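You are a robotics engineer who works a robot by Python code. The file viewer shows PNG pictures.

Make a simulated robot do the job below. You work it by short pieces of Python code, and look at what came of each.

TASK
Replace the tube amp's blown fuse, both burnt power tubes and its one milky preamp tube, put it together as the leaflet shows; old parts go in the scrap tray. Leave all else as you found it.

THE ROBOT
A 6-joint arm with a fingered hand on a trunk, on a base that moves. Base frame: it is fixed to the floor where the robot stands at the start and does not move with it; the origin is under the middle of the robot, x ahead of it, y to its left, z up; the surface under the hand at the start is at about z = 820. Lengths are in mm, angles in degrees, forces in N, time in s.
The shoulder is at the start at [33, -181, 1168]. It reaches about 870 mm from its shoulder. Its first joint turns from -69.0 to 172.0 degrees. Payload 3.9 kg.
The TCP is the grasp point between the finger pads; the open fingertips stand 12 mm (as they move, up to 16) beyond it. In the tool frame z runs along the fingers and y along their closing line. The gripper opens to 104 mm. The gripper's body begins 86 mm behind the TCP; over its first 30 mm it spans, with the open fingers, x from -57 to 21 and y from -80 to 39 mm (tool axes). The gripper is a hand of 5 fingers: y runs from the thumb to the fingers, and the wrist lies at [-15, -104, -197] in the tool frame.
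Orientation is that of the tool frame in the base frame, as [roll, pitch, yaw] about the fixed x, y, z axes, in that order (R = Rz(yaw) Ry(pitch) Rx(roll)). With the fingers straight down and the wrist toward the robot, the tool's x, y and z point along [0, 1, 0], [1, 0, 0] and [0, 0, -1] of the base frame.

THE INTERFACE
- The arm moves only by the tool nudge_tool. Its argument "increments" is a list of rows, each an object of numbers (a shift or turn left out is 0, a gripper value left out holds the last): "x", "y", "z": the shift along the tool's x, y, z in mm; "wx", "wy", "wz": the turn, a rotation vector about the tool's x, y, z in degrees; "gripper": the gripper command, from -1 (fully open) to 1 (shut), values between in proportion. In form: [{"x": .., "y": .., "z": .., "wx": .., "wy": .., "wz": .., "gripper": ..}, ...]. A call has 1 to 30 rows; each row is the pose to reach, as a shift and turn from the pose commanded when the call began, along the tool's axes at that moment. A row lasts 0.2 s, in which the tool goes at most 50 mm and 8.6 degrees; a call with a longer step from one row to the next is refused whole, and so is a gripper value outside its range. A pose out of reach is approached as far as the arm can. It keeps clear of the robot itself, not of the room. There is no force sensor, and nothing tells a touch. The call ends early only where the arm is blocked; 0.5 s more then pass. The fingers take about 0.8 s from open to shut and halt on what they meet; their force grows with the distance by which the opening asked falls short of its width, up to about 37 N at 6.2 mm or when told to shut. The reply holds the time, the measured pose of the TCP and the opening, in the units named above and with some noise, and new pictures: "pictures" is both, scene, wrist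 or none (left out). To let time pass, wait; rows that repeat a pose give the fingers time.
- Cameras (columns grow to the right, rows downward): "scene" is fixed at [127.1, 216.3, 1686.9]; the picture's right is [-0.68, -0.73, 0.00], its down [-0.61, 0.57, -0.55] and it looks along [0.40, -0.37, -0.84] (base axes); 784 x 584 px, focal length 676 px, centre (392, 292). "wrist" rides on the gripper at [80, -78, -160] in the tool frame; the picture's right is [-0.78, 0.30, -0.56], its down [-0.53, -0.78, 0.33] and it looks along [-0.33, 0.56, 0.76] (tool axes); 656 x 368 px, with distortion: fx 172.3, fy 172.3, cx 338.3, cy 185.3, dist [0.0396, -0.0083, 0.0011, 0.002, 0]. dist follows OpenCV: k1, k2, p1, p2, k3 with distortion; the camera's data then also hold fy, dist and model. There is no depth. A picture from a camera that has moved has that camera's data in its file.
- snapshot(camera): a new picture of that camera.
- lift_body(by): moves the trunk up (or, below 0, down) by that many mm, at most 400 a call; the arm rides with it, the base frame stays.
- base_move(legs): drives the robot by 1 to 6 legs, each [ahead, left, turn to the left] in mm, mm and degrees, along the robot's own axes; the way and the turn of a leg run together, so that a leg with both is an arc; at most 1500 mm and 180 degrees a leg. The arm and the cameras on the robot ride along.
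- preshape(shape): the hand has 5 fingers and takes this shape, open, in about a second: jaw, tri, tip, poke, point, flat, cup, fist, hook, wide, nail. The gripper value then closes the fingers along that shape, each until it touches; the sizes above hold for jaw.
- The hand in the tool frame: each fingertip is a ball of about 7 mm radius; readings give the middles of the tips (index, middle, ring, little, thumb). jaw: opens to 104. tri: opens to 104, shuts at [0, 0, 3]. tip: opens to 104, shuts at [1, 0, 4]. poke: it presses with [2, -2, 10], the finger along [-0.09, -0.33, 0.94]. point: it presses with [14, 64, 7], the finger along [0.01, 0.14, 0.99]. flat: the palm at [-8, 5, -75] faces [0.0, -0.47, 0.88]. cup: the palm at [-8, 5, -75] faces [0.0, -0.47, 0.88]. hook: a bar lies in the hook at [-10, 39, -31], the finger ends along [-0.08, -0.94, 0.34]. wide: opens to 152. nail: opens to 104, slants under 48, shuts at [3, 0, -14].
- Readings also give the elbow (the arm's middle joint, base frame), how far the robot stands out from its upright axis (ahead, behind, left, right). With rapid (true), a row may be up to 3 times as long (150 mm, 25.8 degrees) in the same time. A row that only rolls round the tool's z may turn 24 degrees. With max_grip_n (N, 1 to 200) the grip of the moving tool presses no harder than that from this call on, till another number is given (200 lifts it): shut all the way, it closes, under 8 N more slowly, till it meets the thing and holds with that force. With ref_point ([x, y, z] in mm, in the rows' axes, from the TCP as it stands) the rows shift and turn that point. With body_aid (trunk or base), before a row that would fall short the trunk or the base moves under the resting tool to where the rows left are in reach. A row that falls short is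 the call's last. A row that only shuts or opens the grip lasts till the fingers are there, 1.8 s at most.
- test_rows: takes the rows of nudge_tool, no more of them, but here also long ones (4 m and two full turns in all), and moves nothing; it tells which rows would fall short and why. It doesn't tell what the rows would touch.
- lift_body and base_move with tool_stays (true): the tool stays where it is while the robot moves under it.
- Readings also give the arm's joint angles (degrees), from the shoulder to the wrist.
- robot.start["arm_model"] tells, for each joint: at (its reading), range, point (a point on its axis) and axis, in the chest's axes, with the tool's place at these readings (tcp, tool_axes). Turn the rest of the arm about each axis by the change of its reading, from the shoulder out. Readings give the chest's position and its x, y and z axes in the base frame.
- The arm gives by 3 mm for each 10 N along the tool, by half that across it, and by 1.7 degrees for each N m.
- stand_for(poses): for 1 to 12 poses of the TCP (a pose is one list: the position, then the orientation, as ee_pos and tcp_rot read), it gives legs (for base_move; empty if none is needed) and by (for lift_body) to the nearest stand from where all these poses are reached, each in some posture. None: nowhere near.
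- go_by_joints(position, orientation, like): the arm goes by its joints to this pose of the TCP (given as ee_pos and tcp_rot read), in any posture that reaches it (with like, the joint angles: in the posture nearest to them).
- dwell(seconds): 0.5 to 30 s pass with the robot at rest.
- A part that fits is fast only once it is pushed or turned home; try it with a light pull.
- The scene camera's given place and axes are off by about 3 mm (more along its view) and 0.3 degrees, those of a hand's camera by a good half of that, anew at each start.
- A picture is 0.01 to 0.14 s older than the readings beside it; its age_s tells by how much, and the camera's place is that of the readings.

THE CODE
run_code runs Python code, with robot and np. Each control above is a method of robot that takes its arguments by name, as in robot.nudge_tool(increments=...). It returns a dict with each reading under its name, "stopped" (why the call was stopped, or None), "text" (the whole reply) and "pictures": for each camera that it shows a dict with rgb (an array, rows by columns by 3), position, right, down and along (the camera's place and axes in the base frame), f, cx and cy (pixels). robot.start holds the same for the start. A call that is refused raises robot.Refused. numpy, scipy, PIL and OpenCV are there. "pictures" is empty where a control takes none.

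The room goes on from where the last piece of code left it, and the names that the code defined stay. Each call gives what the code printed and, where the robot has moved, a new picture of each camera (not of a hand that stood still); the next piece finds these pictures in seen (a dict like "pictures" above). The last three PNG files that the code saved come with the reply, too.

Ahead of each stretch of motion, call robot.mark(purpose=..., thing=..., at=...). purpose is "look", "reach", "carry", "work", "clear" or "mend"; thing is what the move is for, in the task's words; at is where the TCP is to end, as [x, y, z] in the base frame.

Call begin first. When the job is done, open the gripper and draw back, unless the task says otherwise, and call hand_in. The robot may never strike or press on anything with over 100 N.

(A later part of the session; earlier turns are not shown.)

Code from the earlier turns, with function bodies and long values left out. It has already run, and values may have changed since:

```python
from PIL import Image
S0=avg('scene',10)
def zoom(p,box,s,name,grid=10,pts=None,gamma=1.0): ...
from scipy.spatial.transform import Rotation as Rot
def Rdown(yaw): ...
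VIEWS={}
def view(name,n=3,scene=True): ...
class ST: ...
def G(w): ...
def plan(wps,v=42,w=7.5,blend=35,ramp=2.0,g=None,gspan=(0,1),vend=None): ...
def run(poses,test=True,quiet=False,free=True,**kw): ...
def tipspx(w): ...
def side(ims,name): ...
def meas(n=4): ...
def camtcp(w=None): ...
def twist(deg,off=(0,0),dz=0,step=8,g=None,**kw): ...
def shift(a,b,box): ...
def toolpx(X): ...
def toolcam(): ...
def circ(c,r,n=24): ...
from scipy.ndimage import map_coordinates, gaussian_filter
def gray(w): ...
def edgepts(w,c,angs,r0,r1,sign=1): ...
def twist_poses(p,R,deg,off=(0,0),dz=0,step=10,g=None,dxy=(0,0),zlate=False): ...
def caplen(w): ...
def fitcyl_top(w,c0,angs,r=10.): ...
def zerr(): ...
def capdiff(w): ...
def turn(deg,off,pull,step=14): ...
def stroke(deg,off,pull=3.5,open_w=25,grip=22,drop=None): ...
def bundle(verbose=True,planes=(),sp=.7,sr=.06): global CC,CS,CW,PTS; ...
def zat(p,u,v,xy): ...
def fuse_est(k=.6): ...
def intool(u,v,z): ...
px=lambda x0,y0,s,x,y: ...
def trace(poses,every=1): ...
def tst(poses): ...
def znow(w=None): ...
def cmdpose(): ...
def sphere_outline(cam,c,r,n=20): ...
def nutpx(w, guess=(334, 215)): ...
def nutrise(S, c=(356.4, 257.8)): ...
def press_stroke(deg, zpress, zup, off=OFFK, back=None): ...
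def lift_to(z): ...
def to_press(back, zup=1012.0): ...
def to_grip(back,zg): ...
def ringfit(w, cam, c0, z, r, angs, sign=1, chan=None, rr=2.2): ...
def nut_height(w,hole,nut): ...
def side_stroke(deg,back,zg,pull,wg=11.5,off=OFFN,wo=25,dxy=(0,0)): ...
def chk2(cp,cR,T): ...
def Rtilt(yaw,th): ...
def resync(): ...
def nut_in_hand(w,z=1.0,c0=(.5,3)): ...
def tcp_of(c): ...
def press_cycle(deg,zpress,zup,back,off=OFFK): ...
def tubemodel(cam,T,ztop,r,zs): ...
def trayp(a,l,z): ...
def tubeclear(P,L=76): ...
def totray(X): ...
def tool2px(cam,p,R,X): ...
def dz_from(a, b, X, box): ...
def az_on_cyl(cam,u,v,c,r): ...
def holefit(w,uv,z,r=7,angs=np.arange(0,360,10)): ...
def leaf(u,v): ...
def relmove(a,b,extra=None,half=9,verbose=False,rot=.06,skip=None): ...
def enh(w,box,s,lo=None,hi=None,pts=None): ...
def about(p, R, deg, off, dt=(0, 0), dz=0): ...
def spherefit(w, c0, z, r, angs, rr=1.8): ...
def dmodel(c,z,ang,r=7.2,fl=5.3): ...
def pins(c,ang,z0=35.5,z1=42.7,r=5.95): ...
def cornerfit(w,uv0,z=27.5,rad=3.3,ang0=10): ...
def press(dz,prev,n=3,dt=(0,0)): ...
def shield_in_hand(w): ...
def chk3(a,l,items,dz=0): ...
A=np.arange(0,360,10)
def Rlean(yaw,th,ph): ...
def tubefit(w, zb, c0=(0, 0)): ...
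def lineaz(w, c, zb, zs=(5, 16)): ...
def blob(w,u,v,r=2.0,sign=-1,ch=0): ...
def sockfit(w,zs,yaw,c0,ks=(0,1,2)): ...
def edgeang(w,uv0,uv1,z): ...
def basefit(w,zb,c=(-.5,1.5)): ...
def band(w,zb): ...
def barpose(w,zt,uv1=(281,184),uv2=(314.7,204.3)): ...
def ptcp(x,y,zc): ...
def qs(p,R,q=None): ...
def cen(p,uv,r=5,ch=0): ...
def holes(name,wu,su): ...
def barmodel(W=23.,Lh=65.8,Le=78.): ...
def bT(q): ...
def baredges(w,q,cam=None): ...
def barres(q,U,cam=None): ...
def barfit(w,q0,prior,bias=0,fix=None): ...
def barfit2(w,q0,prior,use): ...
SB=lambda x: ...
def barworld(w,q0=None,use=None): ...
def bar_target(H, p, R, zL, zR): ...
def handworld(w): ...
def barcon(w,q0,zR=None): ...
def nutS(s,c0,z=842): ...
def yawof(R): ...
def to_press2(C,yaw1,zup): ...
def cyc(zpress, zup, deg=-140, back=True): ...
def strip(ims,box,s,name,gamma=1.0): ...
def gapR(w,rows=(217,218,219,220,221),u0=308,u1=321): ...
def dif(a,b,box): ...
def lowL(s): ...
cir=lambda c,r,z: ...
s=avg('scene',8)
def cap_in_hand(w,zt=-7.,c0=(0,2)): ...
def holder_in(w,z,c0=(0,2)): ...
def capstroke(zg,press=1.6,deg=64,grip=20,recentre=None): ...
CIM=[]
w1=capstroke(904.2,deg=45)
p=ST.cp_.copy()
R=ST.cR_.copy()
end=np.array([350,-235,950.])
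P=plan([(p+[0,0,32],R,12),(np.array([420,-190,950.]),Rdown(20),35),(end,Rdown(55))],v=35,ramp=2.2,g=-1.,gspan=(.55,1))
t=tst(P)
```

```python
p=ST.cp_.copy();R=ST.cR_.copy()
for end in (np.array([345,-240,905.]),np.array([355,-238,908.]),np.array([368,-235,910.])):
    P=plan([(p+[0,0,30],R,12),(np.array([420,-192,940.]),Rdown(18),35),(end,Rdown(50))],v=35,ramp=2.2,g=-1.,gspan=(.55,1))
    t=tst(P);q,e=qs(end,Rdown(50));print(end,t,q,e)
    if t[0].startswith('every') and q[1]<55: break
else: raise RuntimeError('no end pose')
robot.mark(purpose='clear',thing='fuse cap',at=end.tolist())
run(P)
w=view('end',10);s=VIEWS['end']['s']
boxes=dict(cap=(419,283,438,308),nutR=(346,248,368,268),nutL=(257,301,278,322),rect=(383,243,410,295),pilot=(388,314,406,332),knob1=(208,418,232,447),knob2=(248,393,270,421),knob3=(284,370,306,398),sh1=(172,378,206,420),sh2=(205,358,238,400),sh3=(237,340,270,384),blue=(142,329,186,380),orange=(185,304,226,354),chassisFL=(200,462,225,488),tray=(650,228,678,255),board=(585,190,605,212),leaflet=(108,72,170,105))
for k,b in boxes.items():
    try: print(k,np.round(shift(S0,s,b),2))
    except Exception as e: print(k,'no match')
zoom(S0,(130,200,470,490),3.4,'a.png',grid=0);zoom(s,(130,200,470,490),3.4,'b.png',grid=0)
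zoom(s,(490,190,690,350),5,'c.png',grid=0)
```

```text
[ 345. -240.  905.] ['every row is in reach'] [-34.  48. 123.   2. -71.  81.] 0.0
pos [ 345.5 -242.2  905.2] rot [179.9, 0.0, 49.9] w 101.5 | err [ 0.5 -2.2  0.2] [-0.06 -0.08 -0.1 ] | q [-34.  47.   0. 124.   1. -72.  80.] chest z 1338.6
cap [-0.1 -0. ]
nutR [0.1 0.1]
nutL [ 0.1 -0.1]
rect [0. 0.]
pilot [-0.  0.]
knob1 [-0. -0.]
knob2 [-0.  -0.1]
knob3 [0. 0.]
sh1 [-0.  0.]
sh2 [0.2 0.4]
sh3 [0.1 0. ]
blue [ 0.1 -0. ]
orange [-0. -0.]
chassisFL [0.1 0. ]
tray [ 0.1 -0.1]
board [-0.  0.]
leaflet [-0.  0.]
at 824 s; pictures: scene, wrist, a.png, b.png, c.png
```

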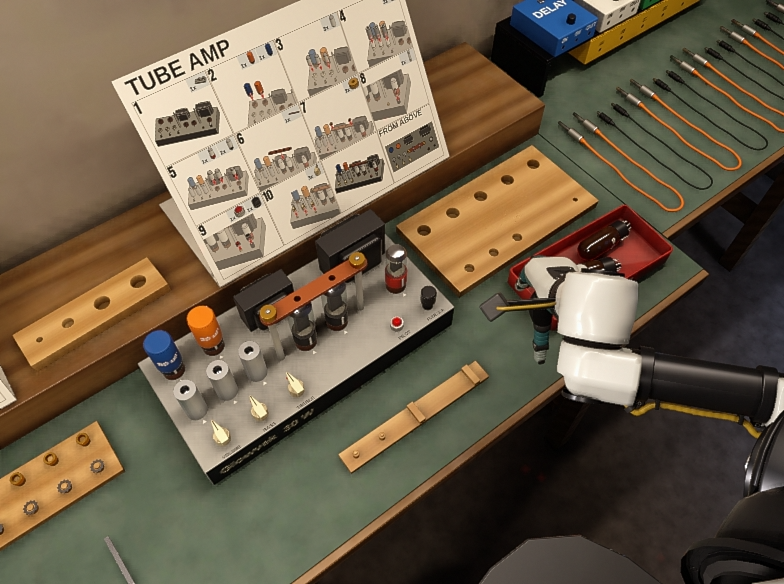

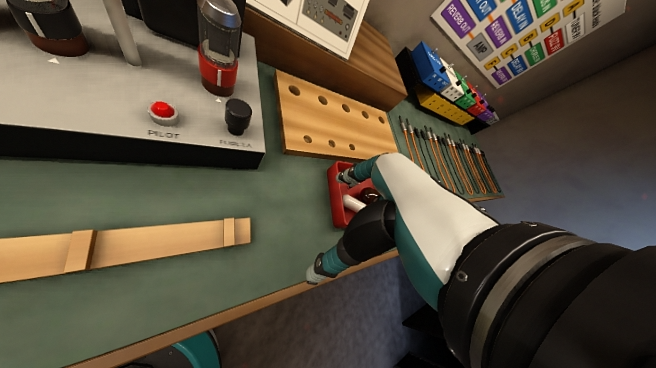

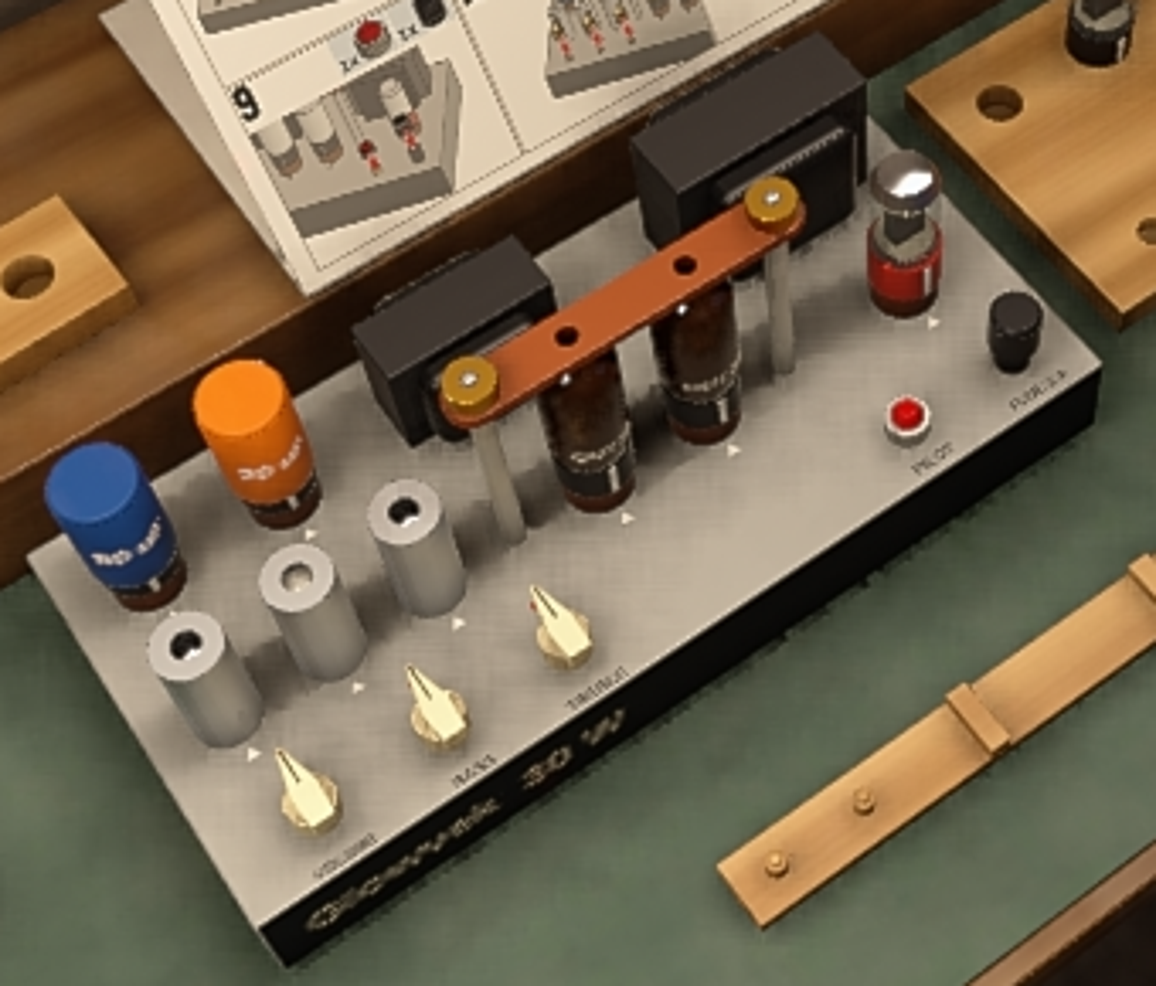

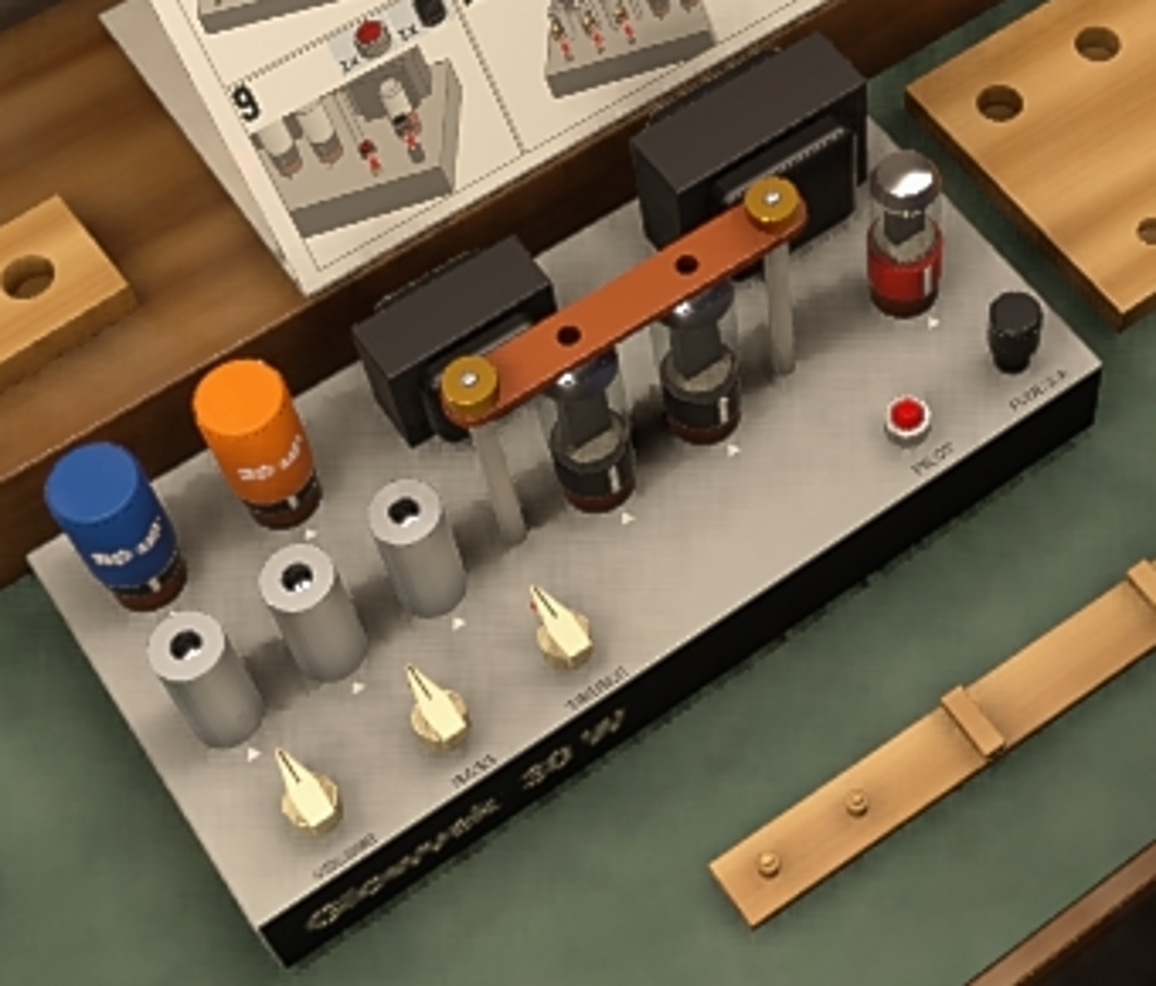

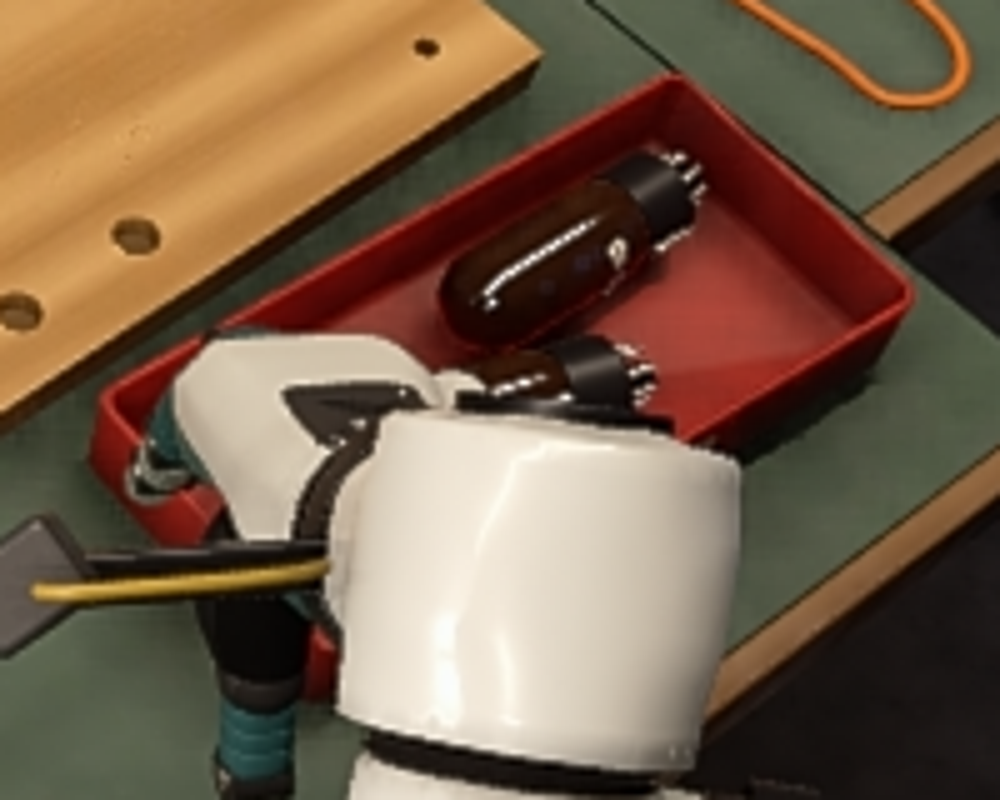

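```python
s=VIEWS['end']['s']
for k,b in dict(sh2_left=(203,360,213,396),sh2_top=(206,357,230,365),sh2_low=(212,388,240,402),cap=(420,284,438,302),strip=(336,445,366,476)).items():
    try: print(k,np.round(shift(S0,s,b),2))
    except Exception as e: print(k,'no match')
A=S0['rgb'].astype(float);B=s['rgb'].astype(float);B*=np.median(A/np.maximum(B,1))
D=np.abs(gaussian_filter(A-B,(.7,.7,0))).max(2)
Image.fromarray(np.clip(D*5,0,255).astype(np.uint8)).resize((1176,876)).save('a.png')
strip([S0,s],(195,350,245,405),11,'b.png')
print(ST.w)
```

```text
sh2_left [-0.3  0.1]
sh2_top [ 0.1 -0. ]
sh2_low [-0. -0.]
cap [-0. -0.]
strip [-2.5 -0. ]
101.5
at 824 s; pictures: a.png, b.png
```

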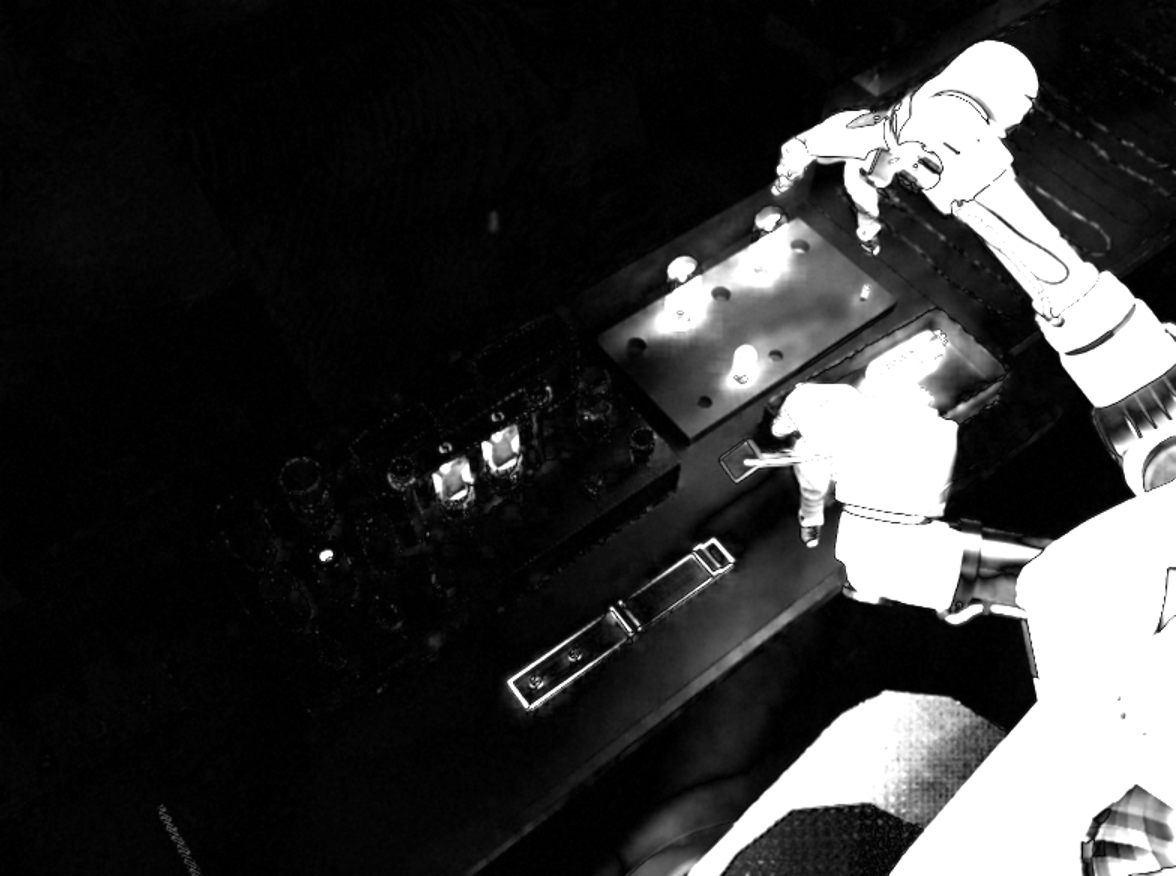

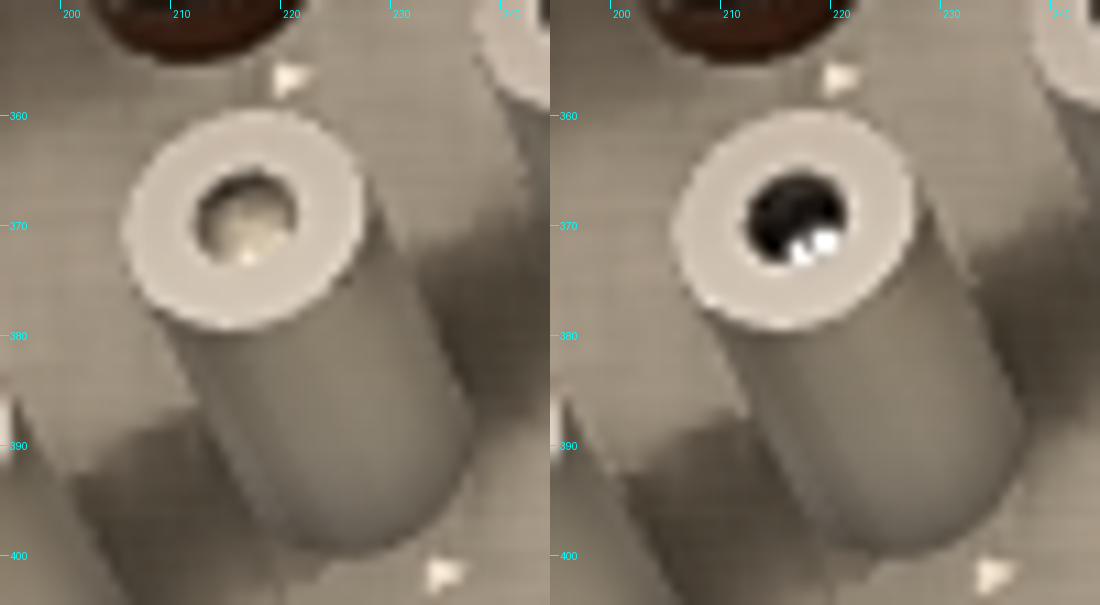

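Request:
hand_in()

```text
Handed in.
```

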